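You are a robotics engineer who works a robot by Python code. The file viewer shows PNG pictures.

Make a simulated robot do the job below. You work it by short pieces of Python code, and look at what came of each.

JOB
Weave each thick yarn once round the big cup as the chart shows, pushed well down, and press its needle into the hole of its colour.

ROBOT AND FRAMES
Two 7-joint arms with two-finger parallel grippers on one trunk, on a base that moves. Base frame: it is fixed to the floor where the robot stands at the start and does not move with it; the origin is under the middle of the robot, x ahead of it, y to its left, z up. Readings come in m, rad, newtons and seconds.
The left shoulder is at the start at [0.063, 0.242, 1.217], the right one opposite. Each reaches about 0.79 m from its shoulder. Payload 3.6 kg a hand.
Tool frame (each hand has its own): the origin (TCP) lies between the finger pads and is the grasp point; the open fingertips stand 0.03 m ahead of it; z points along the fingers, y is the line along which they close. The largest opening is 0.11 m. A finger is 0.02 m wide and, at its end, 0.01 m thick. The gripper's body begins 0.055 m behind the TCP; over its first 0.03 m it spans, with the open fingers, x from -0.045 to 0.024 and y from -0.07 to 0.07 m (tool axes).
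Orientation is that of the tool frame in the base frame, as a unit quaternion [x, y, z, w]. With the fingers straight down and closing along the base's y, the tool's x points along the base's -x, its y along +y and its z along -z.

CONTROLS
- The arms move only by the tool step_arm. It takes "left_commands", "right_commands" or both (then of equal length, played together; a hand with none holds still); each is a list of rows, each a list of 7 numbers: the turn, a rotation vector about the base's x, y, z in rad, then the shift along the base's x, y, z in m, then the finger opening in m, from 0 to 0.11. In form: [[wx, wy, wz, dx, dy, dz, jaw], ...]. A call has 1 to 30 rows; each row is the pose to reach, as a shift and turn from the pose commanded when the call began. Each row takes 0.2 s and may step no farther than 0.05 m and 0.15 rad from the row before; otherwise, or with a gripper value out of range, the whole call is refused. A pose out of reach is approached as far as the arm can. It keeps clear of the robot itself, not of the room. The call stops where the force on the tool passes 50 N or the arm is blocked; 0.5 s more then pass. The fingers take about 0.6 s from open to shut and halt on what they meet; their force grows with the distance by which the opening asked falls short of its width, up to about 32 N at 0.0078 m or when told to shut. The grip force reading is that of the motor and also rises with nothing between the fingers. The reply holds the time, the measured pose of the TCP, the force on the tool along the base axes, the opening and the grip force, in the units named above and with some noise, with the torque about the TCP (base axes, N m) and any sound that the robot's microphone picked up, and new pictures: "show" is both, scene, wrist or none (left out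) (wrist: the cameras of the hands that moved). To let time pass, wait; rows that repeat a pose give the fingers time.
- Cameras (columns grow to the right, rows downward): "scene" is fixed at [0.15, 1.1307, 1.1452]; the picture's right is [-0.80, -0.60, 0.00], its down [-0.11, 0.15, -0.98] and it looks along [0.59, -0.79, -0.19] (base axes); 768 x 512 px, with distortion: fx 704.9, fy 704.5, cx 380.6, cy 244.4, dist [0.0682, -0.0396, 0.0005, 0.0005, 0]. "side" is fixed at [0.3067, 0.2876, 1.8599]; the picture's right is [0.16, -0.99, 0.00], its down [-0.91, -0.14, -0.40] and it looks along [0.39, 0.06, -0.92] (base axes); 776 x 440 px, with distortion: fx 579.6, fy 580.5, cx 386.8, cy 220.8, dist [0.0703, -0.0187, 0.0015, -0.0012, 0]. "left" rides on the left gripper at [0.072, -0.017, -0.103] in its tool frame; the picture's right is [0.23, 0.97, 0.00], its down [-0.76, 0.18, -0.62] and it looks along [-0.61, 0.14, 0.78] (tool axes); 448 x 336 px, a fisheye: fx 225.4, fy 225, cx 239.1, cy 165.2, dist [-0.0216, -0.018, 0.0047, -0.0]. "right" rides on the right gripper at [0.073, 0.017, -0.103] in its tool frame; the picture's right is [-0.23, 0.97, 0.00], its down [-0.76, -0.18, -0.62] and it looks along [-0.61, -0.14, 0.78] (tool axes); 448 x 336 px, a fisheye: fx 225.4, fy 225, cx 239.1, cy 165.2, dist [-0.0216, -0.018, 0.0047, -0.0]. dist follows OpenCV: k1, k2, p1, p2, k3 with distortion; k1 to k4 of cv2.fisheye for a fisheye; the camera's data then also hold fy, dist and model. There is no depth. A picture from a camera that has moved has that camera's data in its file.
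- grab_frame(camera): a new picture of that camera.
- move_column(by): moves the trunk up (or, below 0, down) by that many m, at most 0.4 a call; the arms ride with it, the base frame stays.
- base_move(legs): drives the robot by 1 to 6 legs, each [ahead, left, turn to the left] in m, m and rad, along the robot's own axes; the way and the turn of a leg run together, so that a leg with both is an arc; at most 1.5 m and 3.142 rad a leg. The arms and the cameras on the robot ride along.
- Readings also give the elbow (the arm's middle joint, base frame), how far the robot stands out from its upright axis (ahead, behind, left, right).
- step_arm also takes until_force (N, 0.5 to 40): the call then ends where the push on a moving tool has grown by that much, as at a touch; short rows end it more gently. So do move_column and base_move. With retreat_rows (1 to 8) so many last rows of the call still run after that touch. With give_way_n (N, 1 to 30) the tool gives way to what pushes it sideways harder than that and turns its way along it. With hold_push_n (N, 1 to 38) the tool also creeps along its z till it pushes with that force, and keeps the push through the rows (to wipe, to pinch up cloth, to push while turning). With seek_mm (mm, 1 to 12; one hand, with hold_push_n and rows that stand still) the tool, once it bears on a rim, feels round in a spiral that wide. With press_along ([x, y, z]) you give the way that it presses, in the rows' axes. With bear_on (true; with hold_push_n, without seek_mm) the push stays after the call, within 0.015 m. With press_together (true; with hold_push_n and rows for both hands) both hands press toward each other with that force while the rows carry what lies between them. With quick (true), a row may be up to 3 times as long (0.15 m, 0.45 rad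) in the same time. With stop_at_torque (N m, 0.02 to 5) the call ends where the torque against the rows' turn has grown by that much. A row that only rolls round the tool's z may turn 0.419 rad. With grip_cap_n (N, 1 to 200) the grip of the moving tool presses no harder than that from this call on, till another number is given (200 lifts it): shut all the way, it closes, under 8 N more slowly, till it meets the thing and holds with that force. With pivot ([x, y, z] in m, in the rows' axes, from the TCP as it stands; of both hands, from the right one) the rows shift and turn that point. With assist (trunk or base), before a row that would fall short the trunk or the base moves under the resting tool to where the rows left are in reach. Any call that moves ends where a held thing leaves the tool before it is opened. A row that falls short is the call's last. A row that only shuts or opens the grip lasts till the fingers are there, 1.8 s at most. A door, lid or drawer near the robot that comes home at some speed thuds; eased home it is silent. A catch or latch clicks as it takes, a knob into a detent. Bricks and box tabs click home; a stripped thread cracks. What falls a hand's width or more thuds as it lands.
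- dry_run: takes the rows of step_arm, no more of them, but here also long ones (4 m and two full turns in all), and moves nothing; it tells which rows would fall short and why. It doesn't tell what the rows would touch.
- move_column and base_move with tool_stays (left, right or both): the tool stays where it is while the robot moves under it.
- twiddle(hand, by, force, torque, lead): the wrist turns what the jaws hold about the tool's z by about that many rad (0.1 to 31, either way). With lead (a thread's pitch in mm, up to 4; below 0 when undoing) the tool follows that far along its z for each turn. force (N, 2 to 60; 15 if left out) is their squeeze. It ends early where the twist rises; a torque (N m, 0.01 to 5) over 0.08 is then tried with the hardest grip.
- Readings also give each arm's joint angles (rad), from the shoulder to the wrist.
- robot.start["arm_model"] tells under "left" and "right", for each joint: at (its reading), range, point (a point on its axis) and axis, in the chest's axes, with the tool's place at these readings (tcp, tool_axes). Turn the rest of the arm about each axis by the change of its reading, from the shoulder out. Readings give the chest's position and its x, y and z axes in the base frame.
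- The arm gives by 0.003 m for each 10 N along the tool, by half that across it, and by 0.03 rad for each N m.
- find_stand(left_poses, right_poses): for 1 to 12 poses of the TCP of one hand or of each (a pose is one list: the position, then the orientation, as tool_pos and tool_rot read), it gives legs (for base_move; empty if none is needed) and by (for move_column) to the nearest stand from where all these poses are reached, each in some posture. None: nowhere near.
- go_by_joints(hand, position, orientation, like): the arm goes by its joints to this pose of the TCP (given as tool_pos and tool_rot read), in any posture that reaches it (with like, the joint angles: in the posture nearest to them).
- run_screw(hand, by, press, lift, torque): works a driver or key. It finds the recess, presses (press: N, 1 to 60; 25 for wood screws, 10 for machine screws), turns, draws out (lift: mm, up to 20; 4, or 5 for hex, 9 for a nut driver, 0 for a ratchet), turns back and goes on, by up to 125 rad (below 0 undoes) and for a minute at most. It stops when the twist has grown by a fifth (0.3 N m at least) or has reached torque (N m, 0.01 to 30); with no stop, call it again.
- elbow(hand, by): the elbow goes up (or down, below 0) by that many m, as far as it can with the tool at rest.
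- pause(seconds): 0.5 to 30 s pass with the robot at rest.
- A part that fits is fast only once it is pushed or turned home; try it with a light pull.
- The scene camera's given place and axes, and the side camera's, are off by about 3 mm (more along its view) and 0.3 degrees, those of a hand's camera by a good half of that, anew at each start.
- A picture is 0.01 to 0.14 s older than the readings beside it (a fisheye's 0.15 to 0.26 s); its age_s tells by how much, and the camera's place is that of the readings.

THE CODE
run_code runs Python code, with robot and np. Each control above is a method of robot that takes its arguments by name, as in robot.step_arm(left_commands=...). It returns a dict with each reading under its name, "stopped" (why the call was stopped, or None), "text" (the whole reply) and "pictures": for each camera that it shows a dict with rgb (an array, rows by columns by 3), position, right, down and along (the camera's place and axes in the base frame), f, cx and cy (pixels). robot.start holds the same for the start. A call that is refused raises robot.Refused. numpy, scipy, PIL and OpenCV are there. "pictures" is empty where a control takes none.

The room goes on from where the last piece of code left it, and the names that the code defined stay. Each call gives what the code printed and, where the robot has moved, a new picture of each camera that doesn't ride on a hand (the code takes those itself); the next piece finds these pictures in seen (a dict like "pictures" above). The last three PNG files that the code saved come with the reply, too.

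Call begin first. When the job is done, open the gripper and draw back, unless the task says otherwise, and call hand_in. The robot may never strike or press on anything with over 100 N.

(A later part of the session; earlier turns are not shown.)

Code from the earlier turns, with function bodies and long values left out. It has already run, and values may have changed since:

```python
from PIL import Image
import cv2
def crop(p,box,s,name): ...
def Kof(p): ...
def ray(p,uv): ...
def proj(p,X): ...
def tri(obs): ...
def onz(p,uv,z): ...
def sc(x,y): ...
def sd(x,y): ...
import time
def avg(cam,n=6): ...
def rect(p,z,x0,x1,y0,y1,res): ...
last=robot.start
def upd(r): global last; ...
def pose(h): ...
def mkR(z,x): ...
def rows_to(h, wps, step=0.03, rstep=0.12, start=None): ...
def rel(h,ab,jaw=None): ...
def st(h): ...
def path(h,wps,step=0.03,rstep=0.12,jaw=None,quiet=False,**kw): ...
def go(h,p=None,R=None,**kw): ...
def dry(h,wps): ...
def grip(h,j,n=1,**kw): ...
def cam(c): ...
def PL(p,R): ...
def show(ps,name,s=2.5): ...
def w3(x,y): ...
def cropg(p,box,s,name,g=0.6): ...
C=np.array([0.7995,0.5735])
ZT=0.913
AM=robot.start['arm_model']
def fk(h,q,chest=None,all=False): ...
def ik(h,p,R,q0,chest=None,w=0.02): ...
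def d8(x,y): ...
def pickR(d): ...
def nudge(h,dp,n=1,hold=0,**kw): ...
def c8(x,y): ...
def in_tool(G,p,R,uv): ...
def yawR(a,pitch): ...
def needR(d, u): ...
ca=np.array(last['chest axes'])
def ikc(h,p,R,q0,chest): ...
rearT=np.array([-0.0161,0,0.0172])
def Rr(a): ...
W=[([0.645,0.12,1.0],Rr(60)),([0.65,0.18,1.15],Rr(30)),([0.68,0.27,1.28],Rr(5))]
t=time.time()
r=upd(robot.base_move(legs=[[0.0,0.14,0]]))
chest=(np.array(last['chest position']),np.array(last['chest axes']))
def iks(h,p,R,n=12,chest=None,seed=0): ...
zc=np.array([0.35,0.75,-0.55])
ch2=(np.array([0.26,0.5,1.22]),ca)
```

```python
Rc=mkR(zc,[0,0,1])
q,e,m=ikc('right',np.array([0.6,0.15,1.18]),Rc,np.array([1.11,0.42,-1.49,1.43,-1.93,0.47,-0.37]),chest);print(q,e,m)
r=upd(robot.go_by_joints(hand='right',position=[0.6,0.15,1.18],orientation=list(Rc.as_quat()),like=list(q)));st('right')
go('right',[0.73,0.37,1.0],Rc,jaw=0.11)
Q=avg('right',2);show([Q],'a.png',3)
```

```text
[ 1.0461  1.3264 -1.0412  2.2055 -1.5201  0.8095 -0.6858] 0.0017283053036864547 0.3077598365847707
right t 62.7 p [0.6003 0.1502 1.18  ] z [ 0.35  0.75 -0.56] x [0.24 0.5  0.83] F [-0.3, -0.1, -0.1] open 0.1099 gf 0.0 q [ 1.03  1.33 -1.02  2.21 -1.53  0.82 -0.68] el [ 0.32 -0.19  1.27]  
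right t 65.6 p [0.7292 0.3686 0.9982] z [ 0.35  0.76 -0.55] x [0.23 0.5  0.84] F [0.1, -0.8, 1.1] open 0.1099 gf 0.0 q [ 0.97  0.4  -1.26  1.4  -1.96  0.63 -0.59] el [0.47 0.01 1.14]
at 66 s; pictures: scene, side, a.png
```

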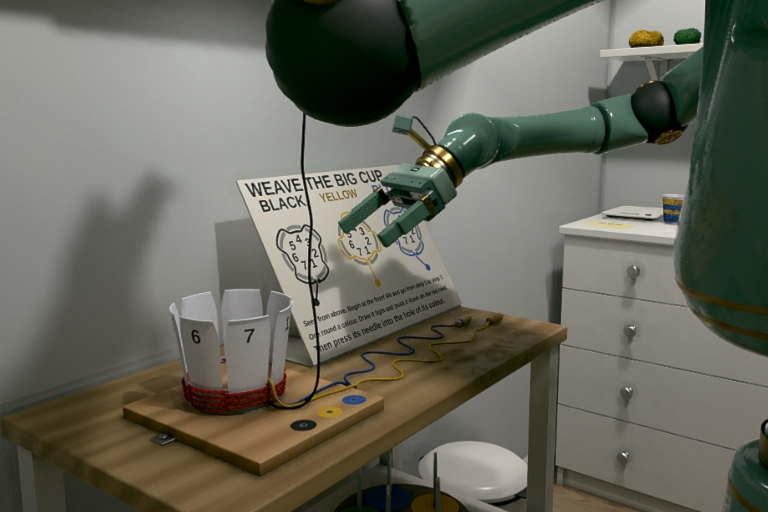

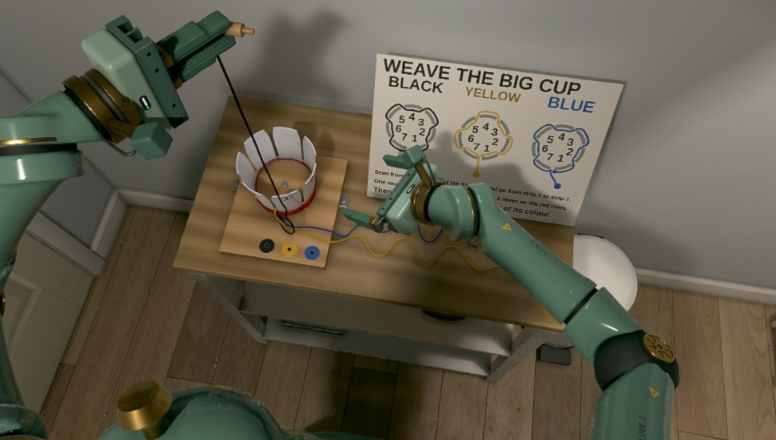

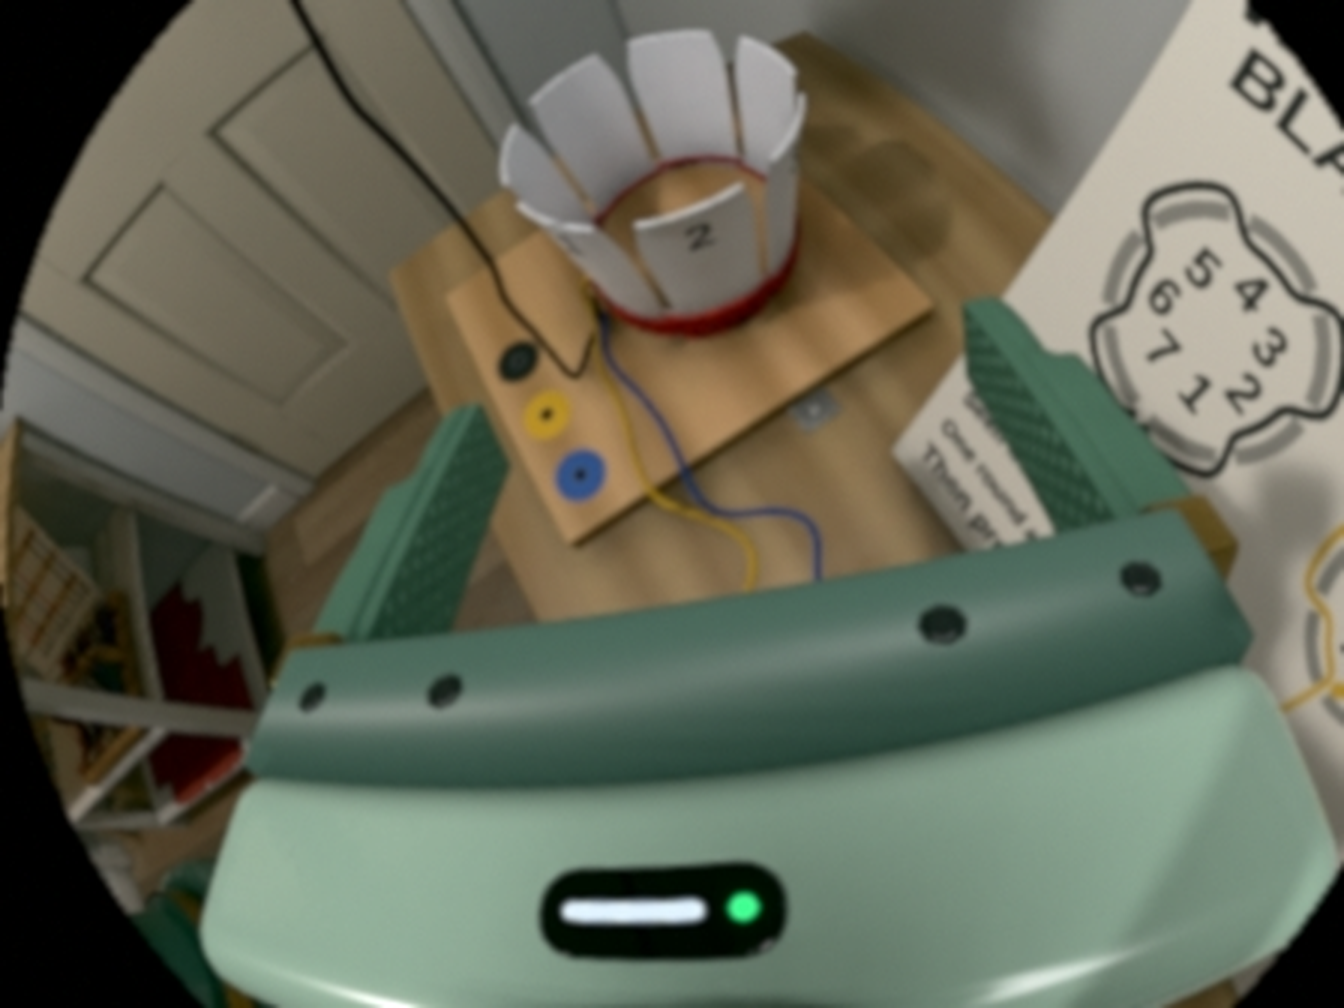

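```python
Rc=mkR([0.35,0.8,-0.36],[0,0,1])
go('right',[0.735,0.385,1.03],Rc)
def vcam(p,tgt,half,n=600,g=0.75):
    # upright pinhole view of picture p, aimed at tgt, 2*half wide there
    a=np.array(tgt)-p['position'];d=np.linalg.norm(a);a/=d
    r=np.cross(a,[0,0,1.]);r/=np.linalg.norm(r);dn=np.cross(a,r)
    u=np.linspace(-half,half,n);U,Vv=np.meshgrid(u,u)
    X=np.array(tgt)+U.reshape(-1,1)*r+Vv.reshape(-1,1)*dn
    uv=proj(p,X).astype(np.float32).reshape(n,n,2)
    im=cv2.remap(p['rgb'],uv[...,0],uv[...,1],cv2.INTER_CUBIC)
    f=d*(n-1)/(2*half)
    return {'rgb':(255*(im/255.)**g).astype(np.uint8),'position':p['position'],'right':r,'down':dn,'along':a,'f':f,'fy':f,'cx':(n-1)/2,'cy':(n-1)/2,'dist':np.zeros(5),'model':'radial'}
LK={}
def look(name='a.png',cams=('scene','side','right'),n=2,half=0.125,tgt=(0.79,0.5735,0.87),px=600):
    ims=[]
    for c in cams:
        LK[c]=vcam(avg(c,n),tgt,half,px);ims.append(LK[c]['rgb'])
    Image.fromarray(np.hstack(ims)).save(name)
RW=Rr(5)
def rearpos(): p,R=pose('left');return p+R.apply(rearT)
def rgo(pts,R=None,step=0.008,**kw):
    R=RW if R is None else R
    path('left',[(np.array(q)-R.apply(rearT),R) for q in pts],step=step,**kw);print('rear',rearpos())
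print(rearpos())
rgo([[0.705,0.55,1.43]])
look()
```

```text
right t 66.9 p [0.7349 0.3861 1.0315] z [ 0.37  0.85 -0.38] x [0.15 0.35 0.92] F [-0.3, -0.3, 0.1] open 0.1099 gf 0.1 q [ 0.91  0.38 -1.16  1.39 -1.74  0.53 -0.83] el [0.46 0.02 1.13]  
[0.7051 0.5397 1.3768]
left t 68.6 p [0.6799 0.5468 1.4315] z [ 0.81 -0.58 -0.07] x [-0.57 -0.82  0.05] F [-0.2, 0.0, 0.0] open 0.0131 gf 32.1 q [ 1.06  0.83 -0.32  2.19  1.39 -1.24  2.38] el [0.43 0.82 1.22]  
rear [0.7031 0.5501 1.4295]
at 69 s; pictures: scene, side, a.png
```

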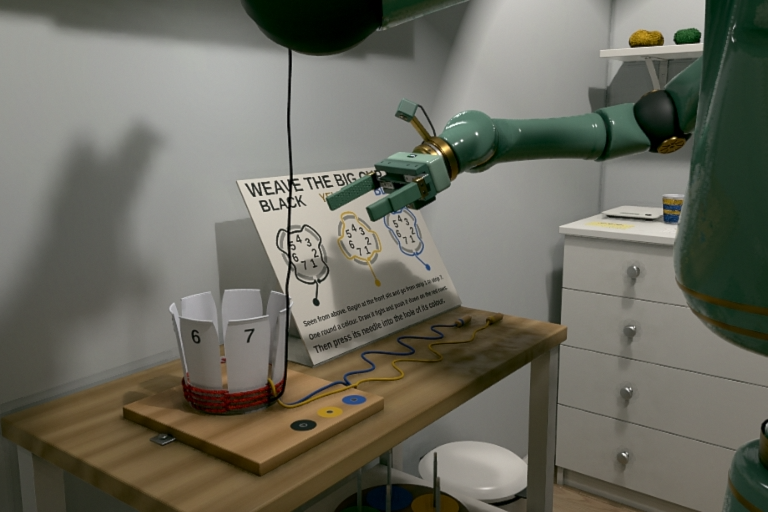

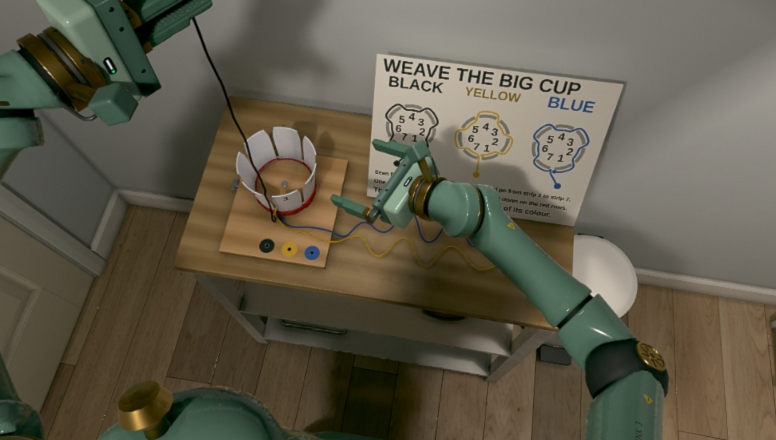

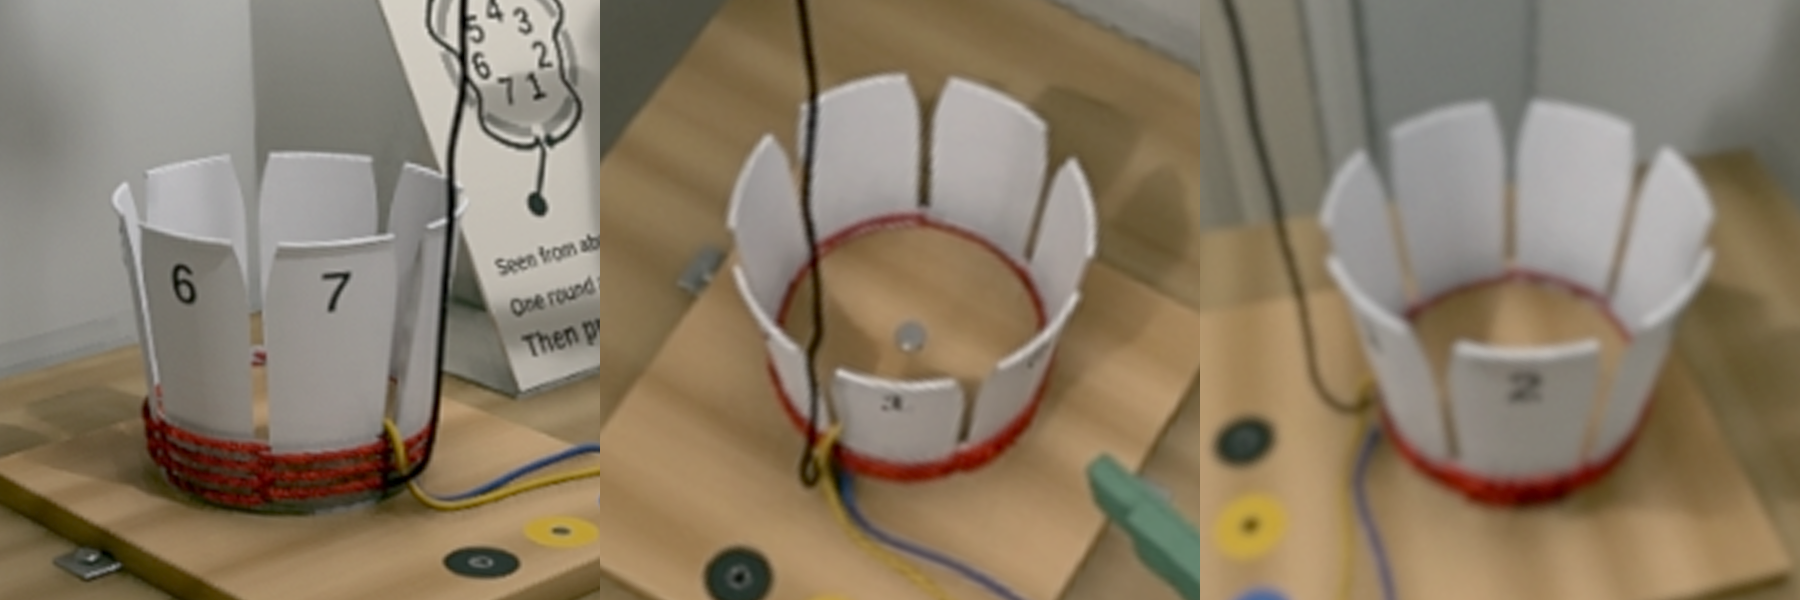

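```python
A7=360/7
def pol(k,r,z):
    a=np.radians(180+A7*k);return np.array([C[0]+r*np.cos(a),C[1]+r*np.sin(a),z])
rgo([pol(0.5,0.10,1.44),pol(0.8,0.085,1.435),pol(1.0,0.07,1.43)],step=0.006)
look('a.png')
rgo([pol(1.25,0.05,1.425),pol(1.5,0.04,1.41)],step=0.006)
look('b.png')
```

```text
left t 71.8 p [0.7348 0.5153 1.4312] z [ 0.82 -0.57 -0.07] x [-0.57 -0.82  0.05] F [0.3, -0.6, 0.5] open 0.0131 gf 32.2 q [ 1.15  0.66 -0.44  2.01  1.27 -1.23  2.31] el [0.47 0.77 1.23]  
rear [0.758  0.5187 1.4292]
left t 74.9 p [0.7684 0.5319 1.4116] z [ 0.82 -0.57 -0.08] x [-0.57 -0.82  0.05] F [-0.3, -0.4, -0.8] open 0.0131 gf 31.8 q [ 1.12  0.65 -0.43  1.88  1.3  -1.12  2.14] el [0.47 0.77 1.21]  
rear [0.7916 0.5352 1.4094]
at 75 s; pictures: scene, side, a.png, b.png
```

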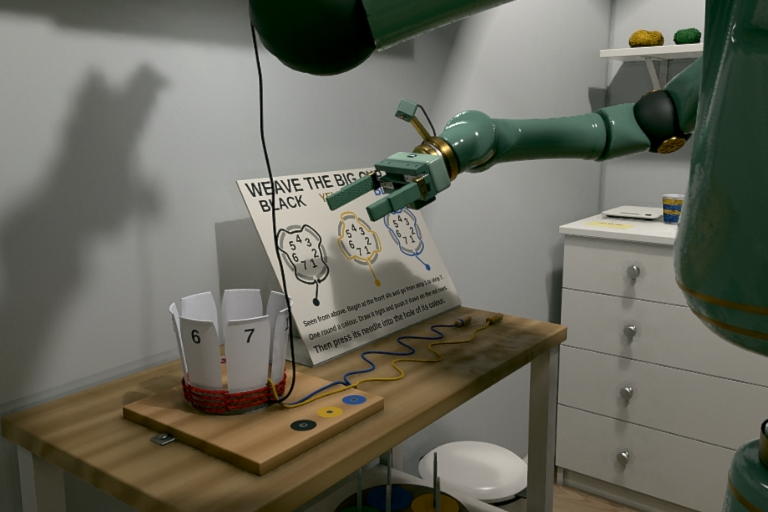

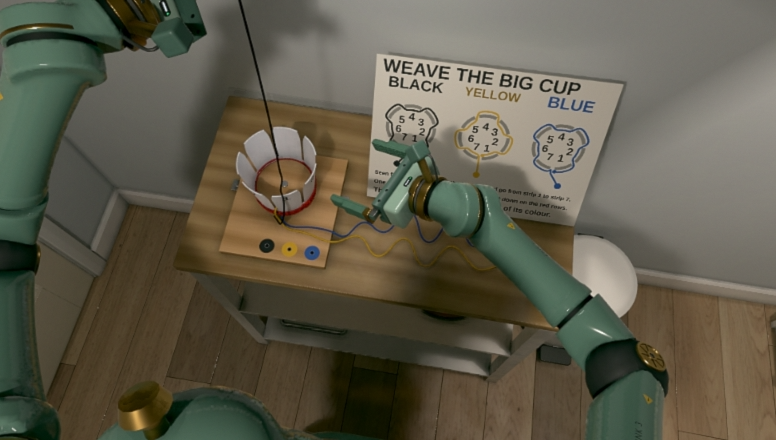

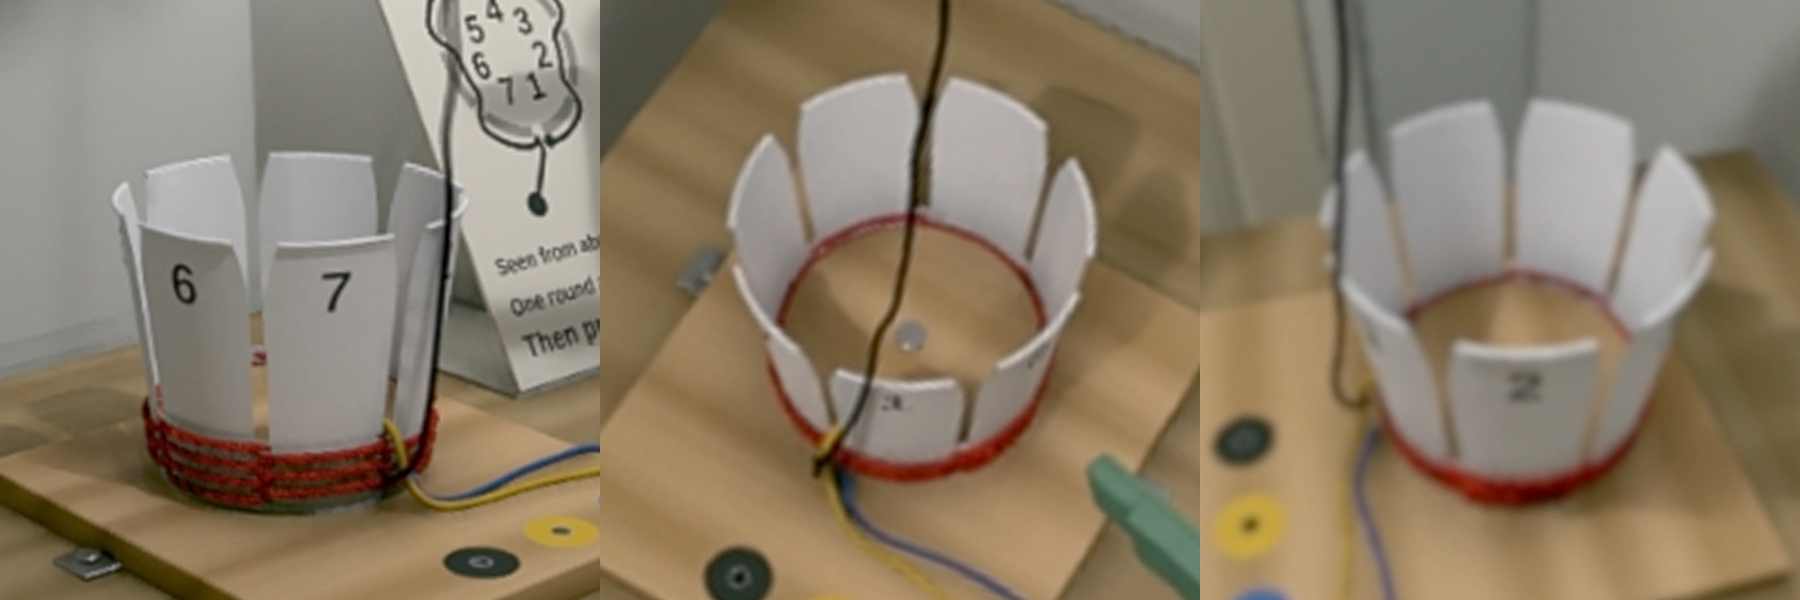

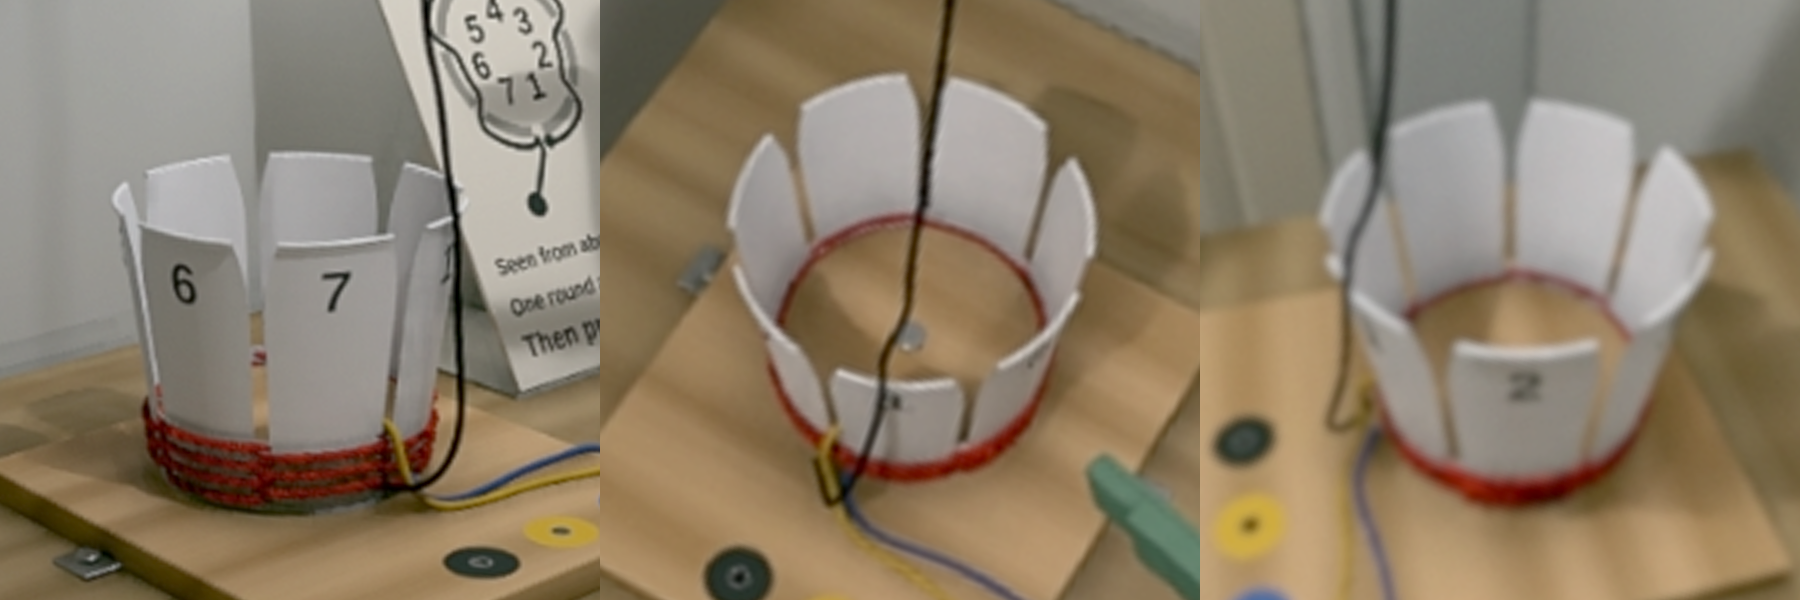

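```python
go('right',[0.68,0.34,1.02],mkR([0.45,0.8,-0.33],[0,0,1]))
rgo([[0.79,0.46,1.42],[0.82,0.40,1.39]],step=0.008)
look('a.png')
rgo([[0.88,0.42,1.385]],step=0.008)
look('b.png')
```

```text
right t 76.3 p [0.6786 0.3397 1.0198] z [ 0.47  0.82 -0.34] x [0.17 0.3  0.94] F [0.7, -0.2, -0.8] open 0.1099 gf 0.1 q [ 0.7   0.57 -1.09  1.72 -2.16  0.41 -0.39] el [ 0.41 -0.04  1.1 ]  
left t 80.9 p [0.7961 0.395  1.3922] z [ 0.82 -0.57 -0.07] x [-0.57 -0.82  0.05] F [-0.3, 0.7, -0.5] open 0.0131 gf 32.5 q [ 1.18  0.31 -0.61  1.75  0.91 -1.12  2.28] el [0.51 0.67 1.21]  
rear [0.8193 0.3983 1.3902]
left t 83.2 p [0.8566 0.4182 1.389 ] z [ 0.81 -0.58 -0.07] x [-0.58 -0.82  0.06] F [0.6, 0.6, -0.2] open 0.0131 gf 32.2 q [ 1.24  0.3  -0.61  1.48  1.01 -0.93  2.03] el [0.52 0.66 1.22]  
rear [0.8798 0.4214 1.3869]
at 84 s; pictures: scene, side, a.png, b.png
```

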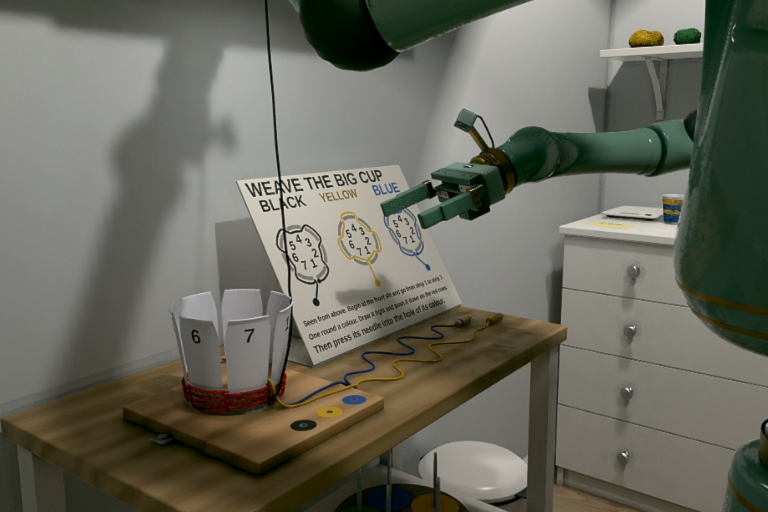

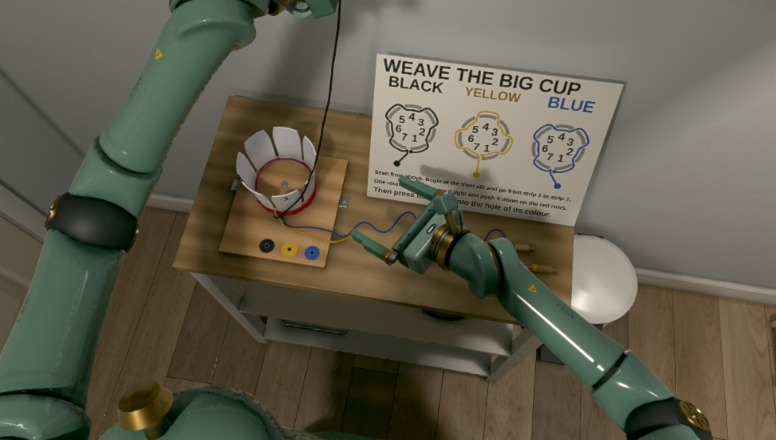

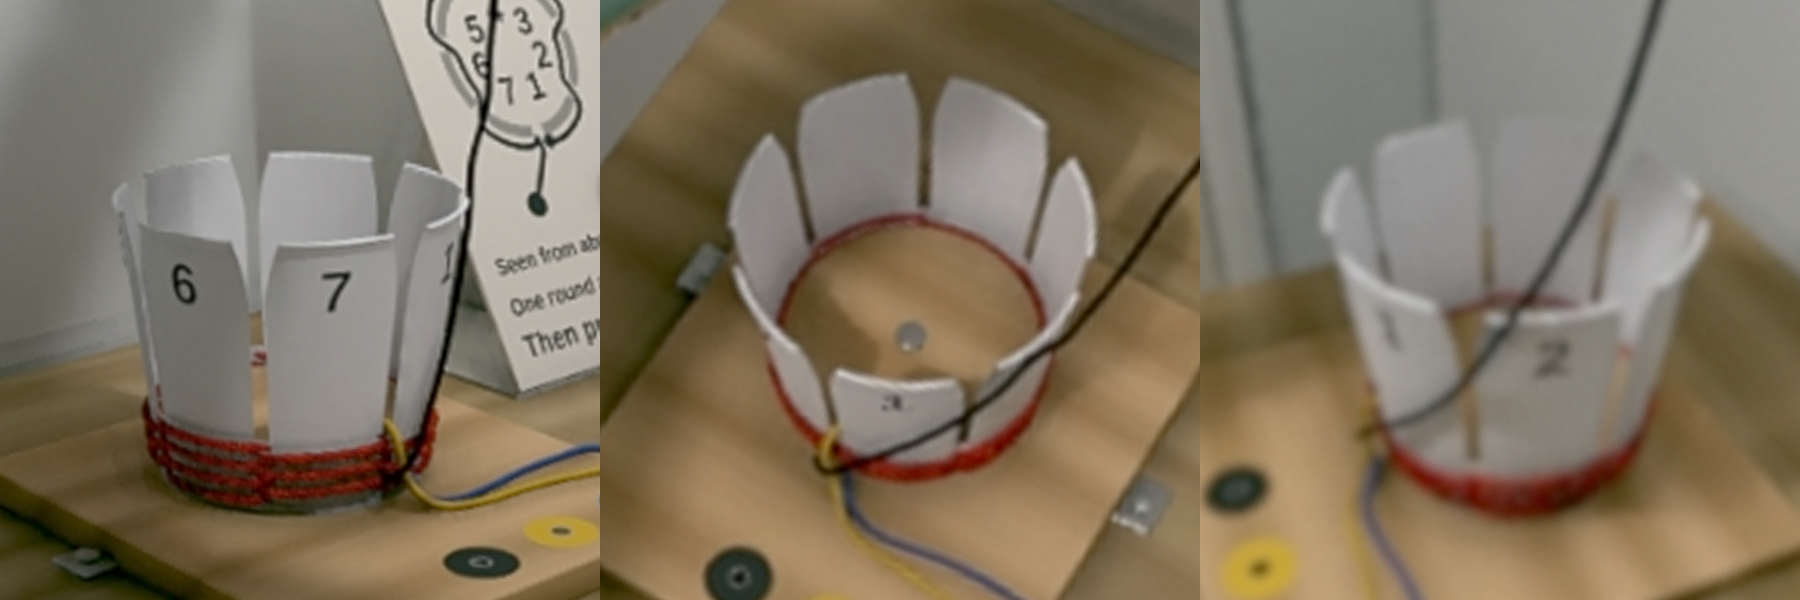

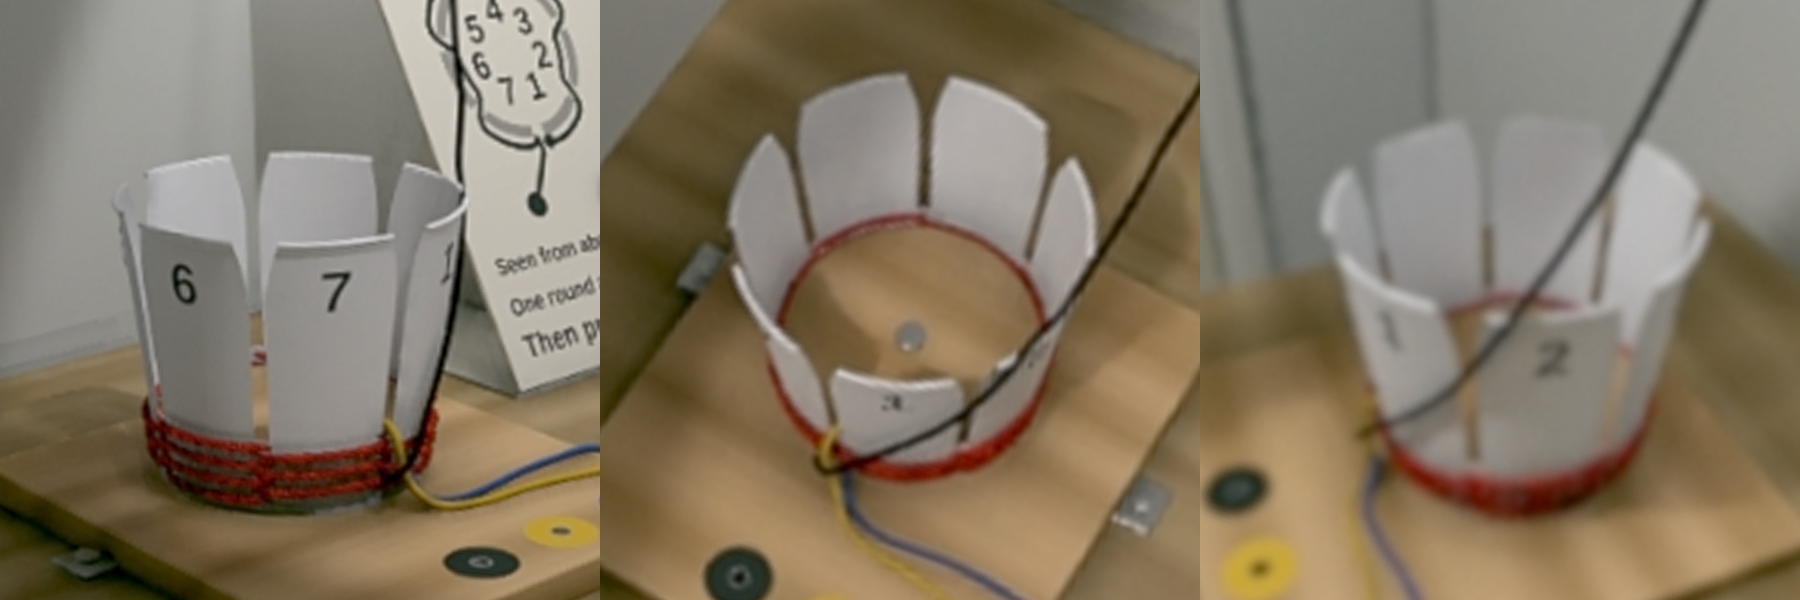

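```python
RAW={}
def rimview(z=ZT,half=0.11,n=600,cams=('scene','side','right')):
    res=2*half/n
    ims=[rect(RAW[c],z,C[0]-half,C[0]+half,C[1]-half,C[1]+half,res)[:n,:n].astype(float) for c in cams]
    im=np.ascontiguousarray((255*(np.mean(ims,0)/255)**0.8).clip(0,255).astype(np.uint8))
    rr=0.074-(ZT-z)*0.013/0.089
    def px(P): return (int((C[1]+half-P[1])/res),int((C[0]+half-P[0])/res))
    for k in range(7):
        g=0.146 if z>0.9 else 0.06
        pts=np.array([px(pol(k+t,rr,z)) for t in np.linspace(g,1-g,12)])
        cv2.polylines(im,[pts],False,(0,255,0),1)
        cv2.putText(im,str(k+1),px(pol(k+.5,0.1,z)),0,0.6,(0,255,0),1)
    return im
def look(name='a.png',cams=('scene','side','right'),n=2,half=0.115,tgt=(0.795,0.5735,0.87),px=600,rim=True):
    ims=[]
    for c in cams:
        RAW[c]=avg(c,n);LK[c]=vcam(RAW[c],tgt,half,px);ims.append(LK[c]['rgb'])
    if rim and len(cams)==3:
        ims.append(rimview(cams=cams,n=px));Image.fromarray(np.vstack([np.hstack(ims[:2]),np.hstack(ims[2:])])).save(name)
    else: Image.fromarray(np.hstack(ims)).save(name)
rgo([[0.80,0.45,1.40],[0.80,0.48,1.405]],step=0.008)
look('a.png')
```

```text
left t 87.6 p [0.7763 0.4764 1.4051] z [ 0.81 -0.58 -0.08] x [-0.57 -0.82  0.05] F [-0.8, -0.3, -1.7] open 0.0131 gf 32.0 q [ 1.15  0.52 -0.51  1.86  1.14 -1.14  2.23] el [0.49 0.74 1.21]  
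rear [0.7995 0.4797 1.403 ]
at 88 s; pictures: scene, side, a.png
```

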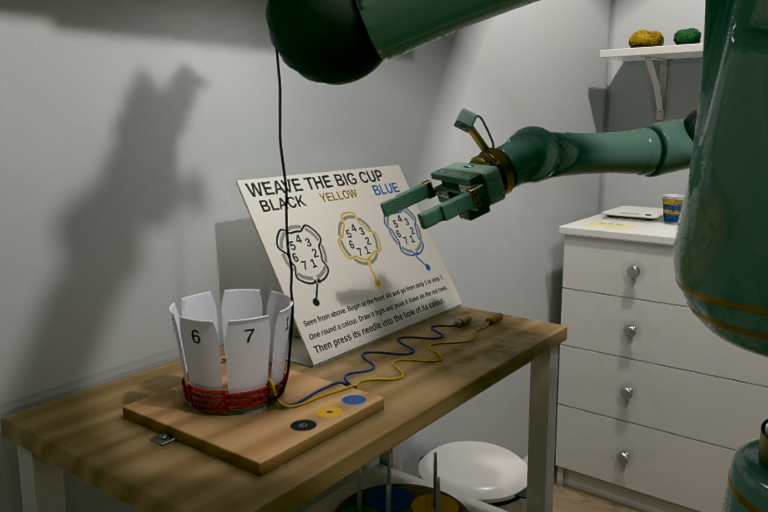

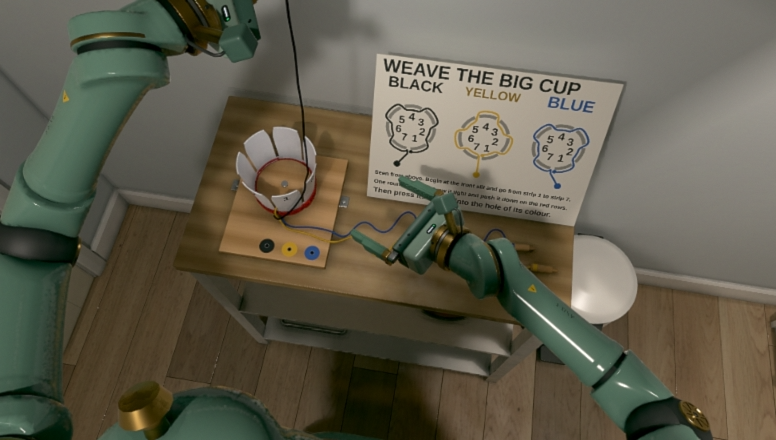

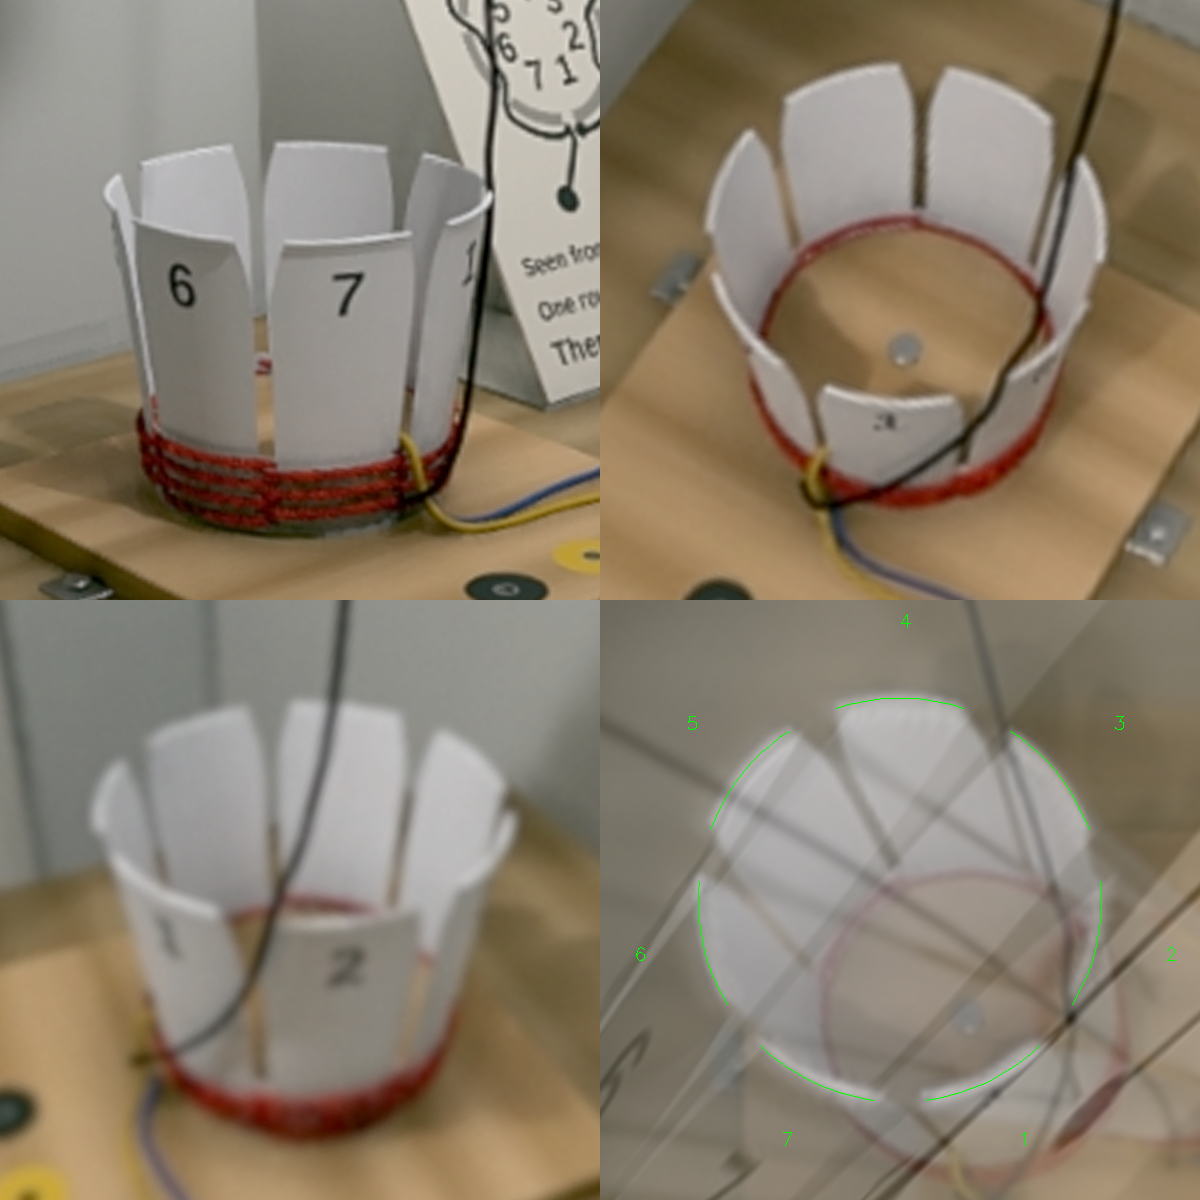

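```python
rgo([[0.805,0.53,1.408],[0.85,0.58,1.408]],step=0.008)
look('a.png')
```

```text
left t 91.8 p [0.8115 0.5685 1.4158] z [ 0.85 -0.53 -0.02] x [-0.53 -0.85 -0.01] F [-30.7, -15.9, -9.3] open 0.0131 gf 32.3 q [ 1.13  0.64 -0.42  1.67  1.31 -0.97  1.86] el [0.47 0.77 1.22]  
rear [0.8346 0.573  1.4156]
at 92 s; pictures: scene, side, a.png
```

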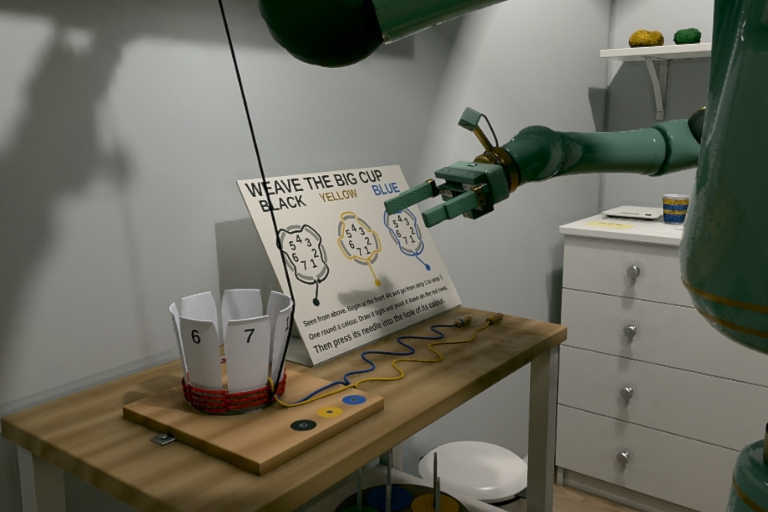

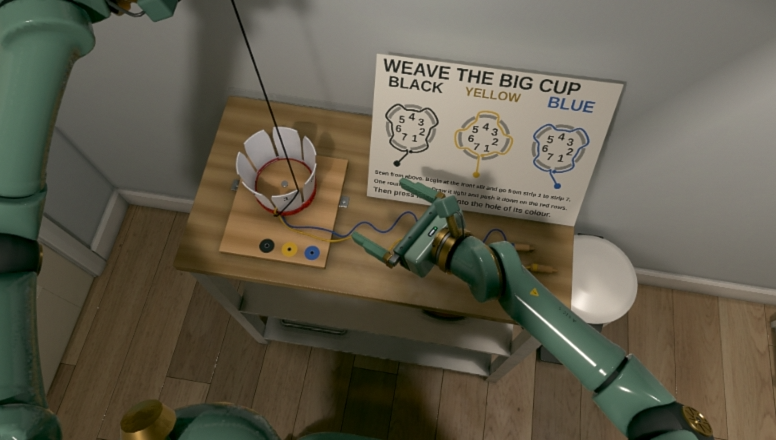

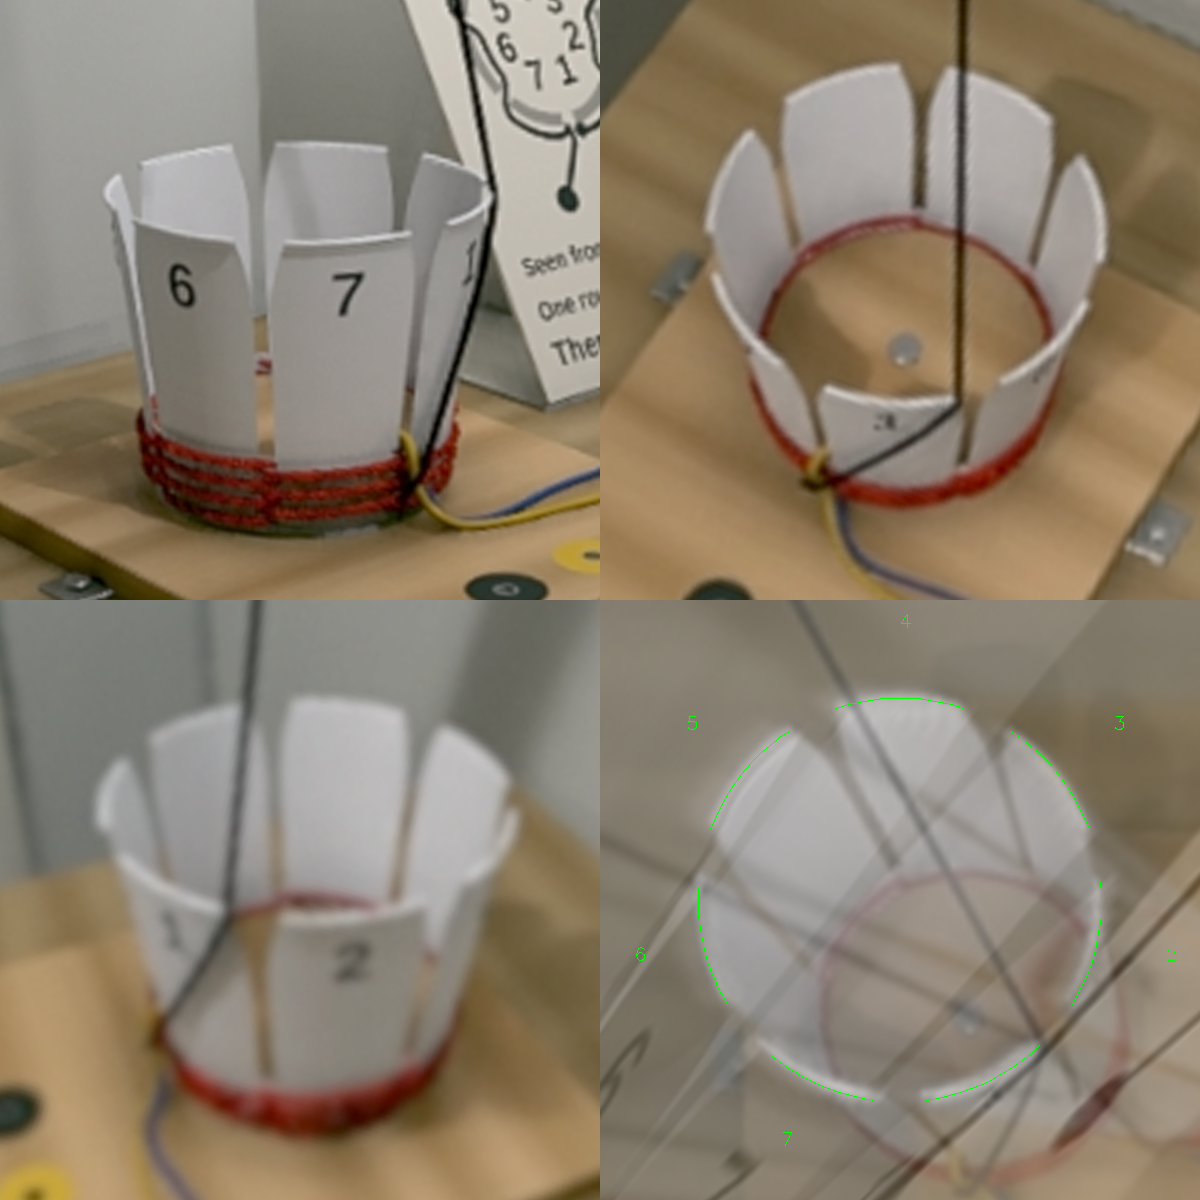

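```python
print(last['text'])
L0=cam('left')
nudge('left',[-0.04,-0.04,-0.02],6,hold=2)
L1=cam('left')
show([L0,L1],'a.png',2)
print(last['robot x, y, heading'],last['chest position'])
```

```text
t: 91.8
left_tool_pos: [0.8115, 0.5685, 1.4158]
left_tool_rot: [-0.343, 0.626, -0.611, 0.342]
left_ft_force: [-30.7, -15.9, -9.3]
left_moment: [0.5, -1.96, 2.07]
left_opening: 0.0131
left_gripper_force: 32.3
left_joint angles: [1.131, 0.639, -0.421, 1.672, 1.311, -0.969, 1.861]
left_elbow: [0.4677, 0.7689, 1.2178]
right_tool_pos: [0.675, 0.3368, 1.0214]
right_tool_rot: [0.706, 0.412, 0.498, -0.288]
right_ft_force: [-0.3, -0.2, 0.2]
right_moment: [0.01, 0.03, 0.01]
right_opening: 0.1099
right_gripper_force: 0.0
right_joint angles: [0.709, 0.571, -1.094, 1.716, -2.15, 0.41, -0.389]
right_elbow: [0.4048, -0.0369, 1.1064]
left joints allow a turn about the tool's z of: [4.712, -1.222]
trunk travel left (down, up): [-0.432, 0.331]
robot x, y, heading: [0.1894, 0.3497, -0.003]
stands out: [0.653, 0.328, 0.491, 0.466]
chest position: [0.2029, 0.3472, 1.3186]
chest axes: [[0.9987, -0.0028, -0.0511], [0.0029, 1.0, 0.0026], [0.0511, -0.0028, 0.9987]]
left t 93.6 p [0.7878 0.536  1.3913] z [ 0.82 -0.57 -0.07] x [-0.56 -0.83  0.05] F [0.2, 0.7, 0.3] open 0.0131 gf 32.0 q [ 1.08  0.64 -0.44  1.83  1.27 -1.03  2.05] el [0.46 0.77 1.21]  
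[0.1896, 0.3498, -0.003] [0.2108, 0.3525, 1.3188]
at 94 s; pictures: scene, side, a.png
```

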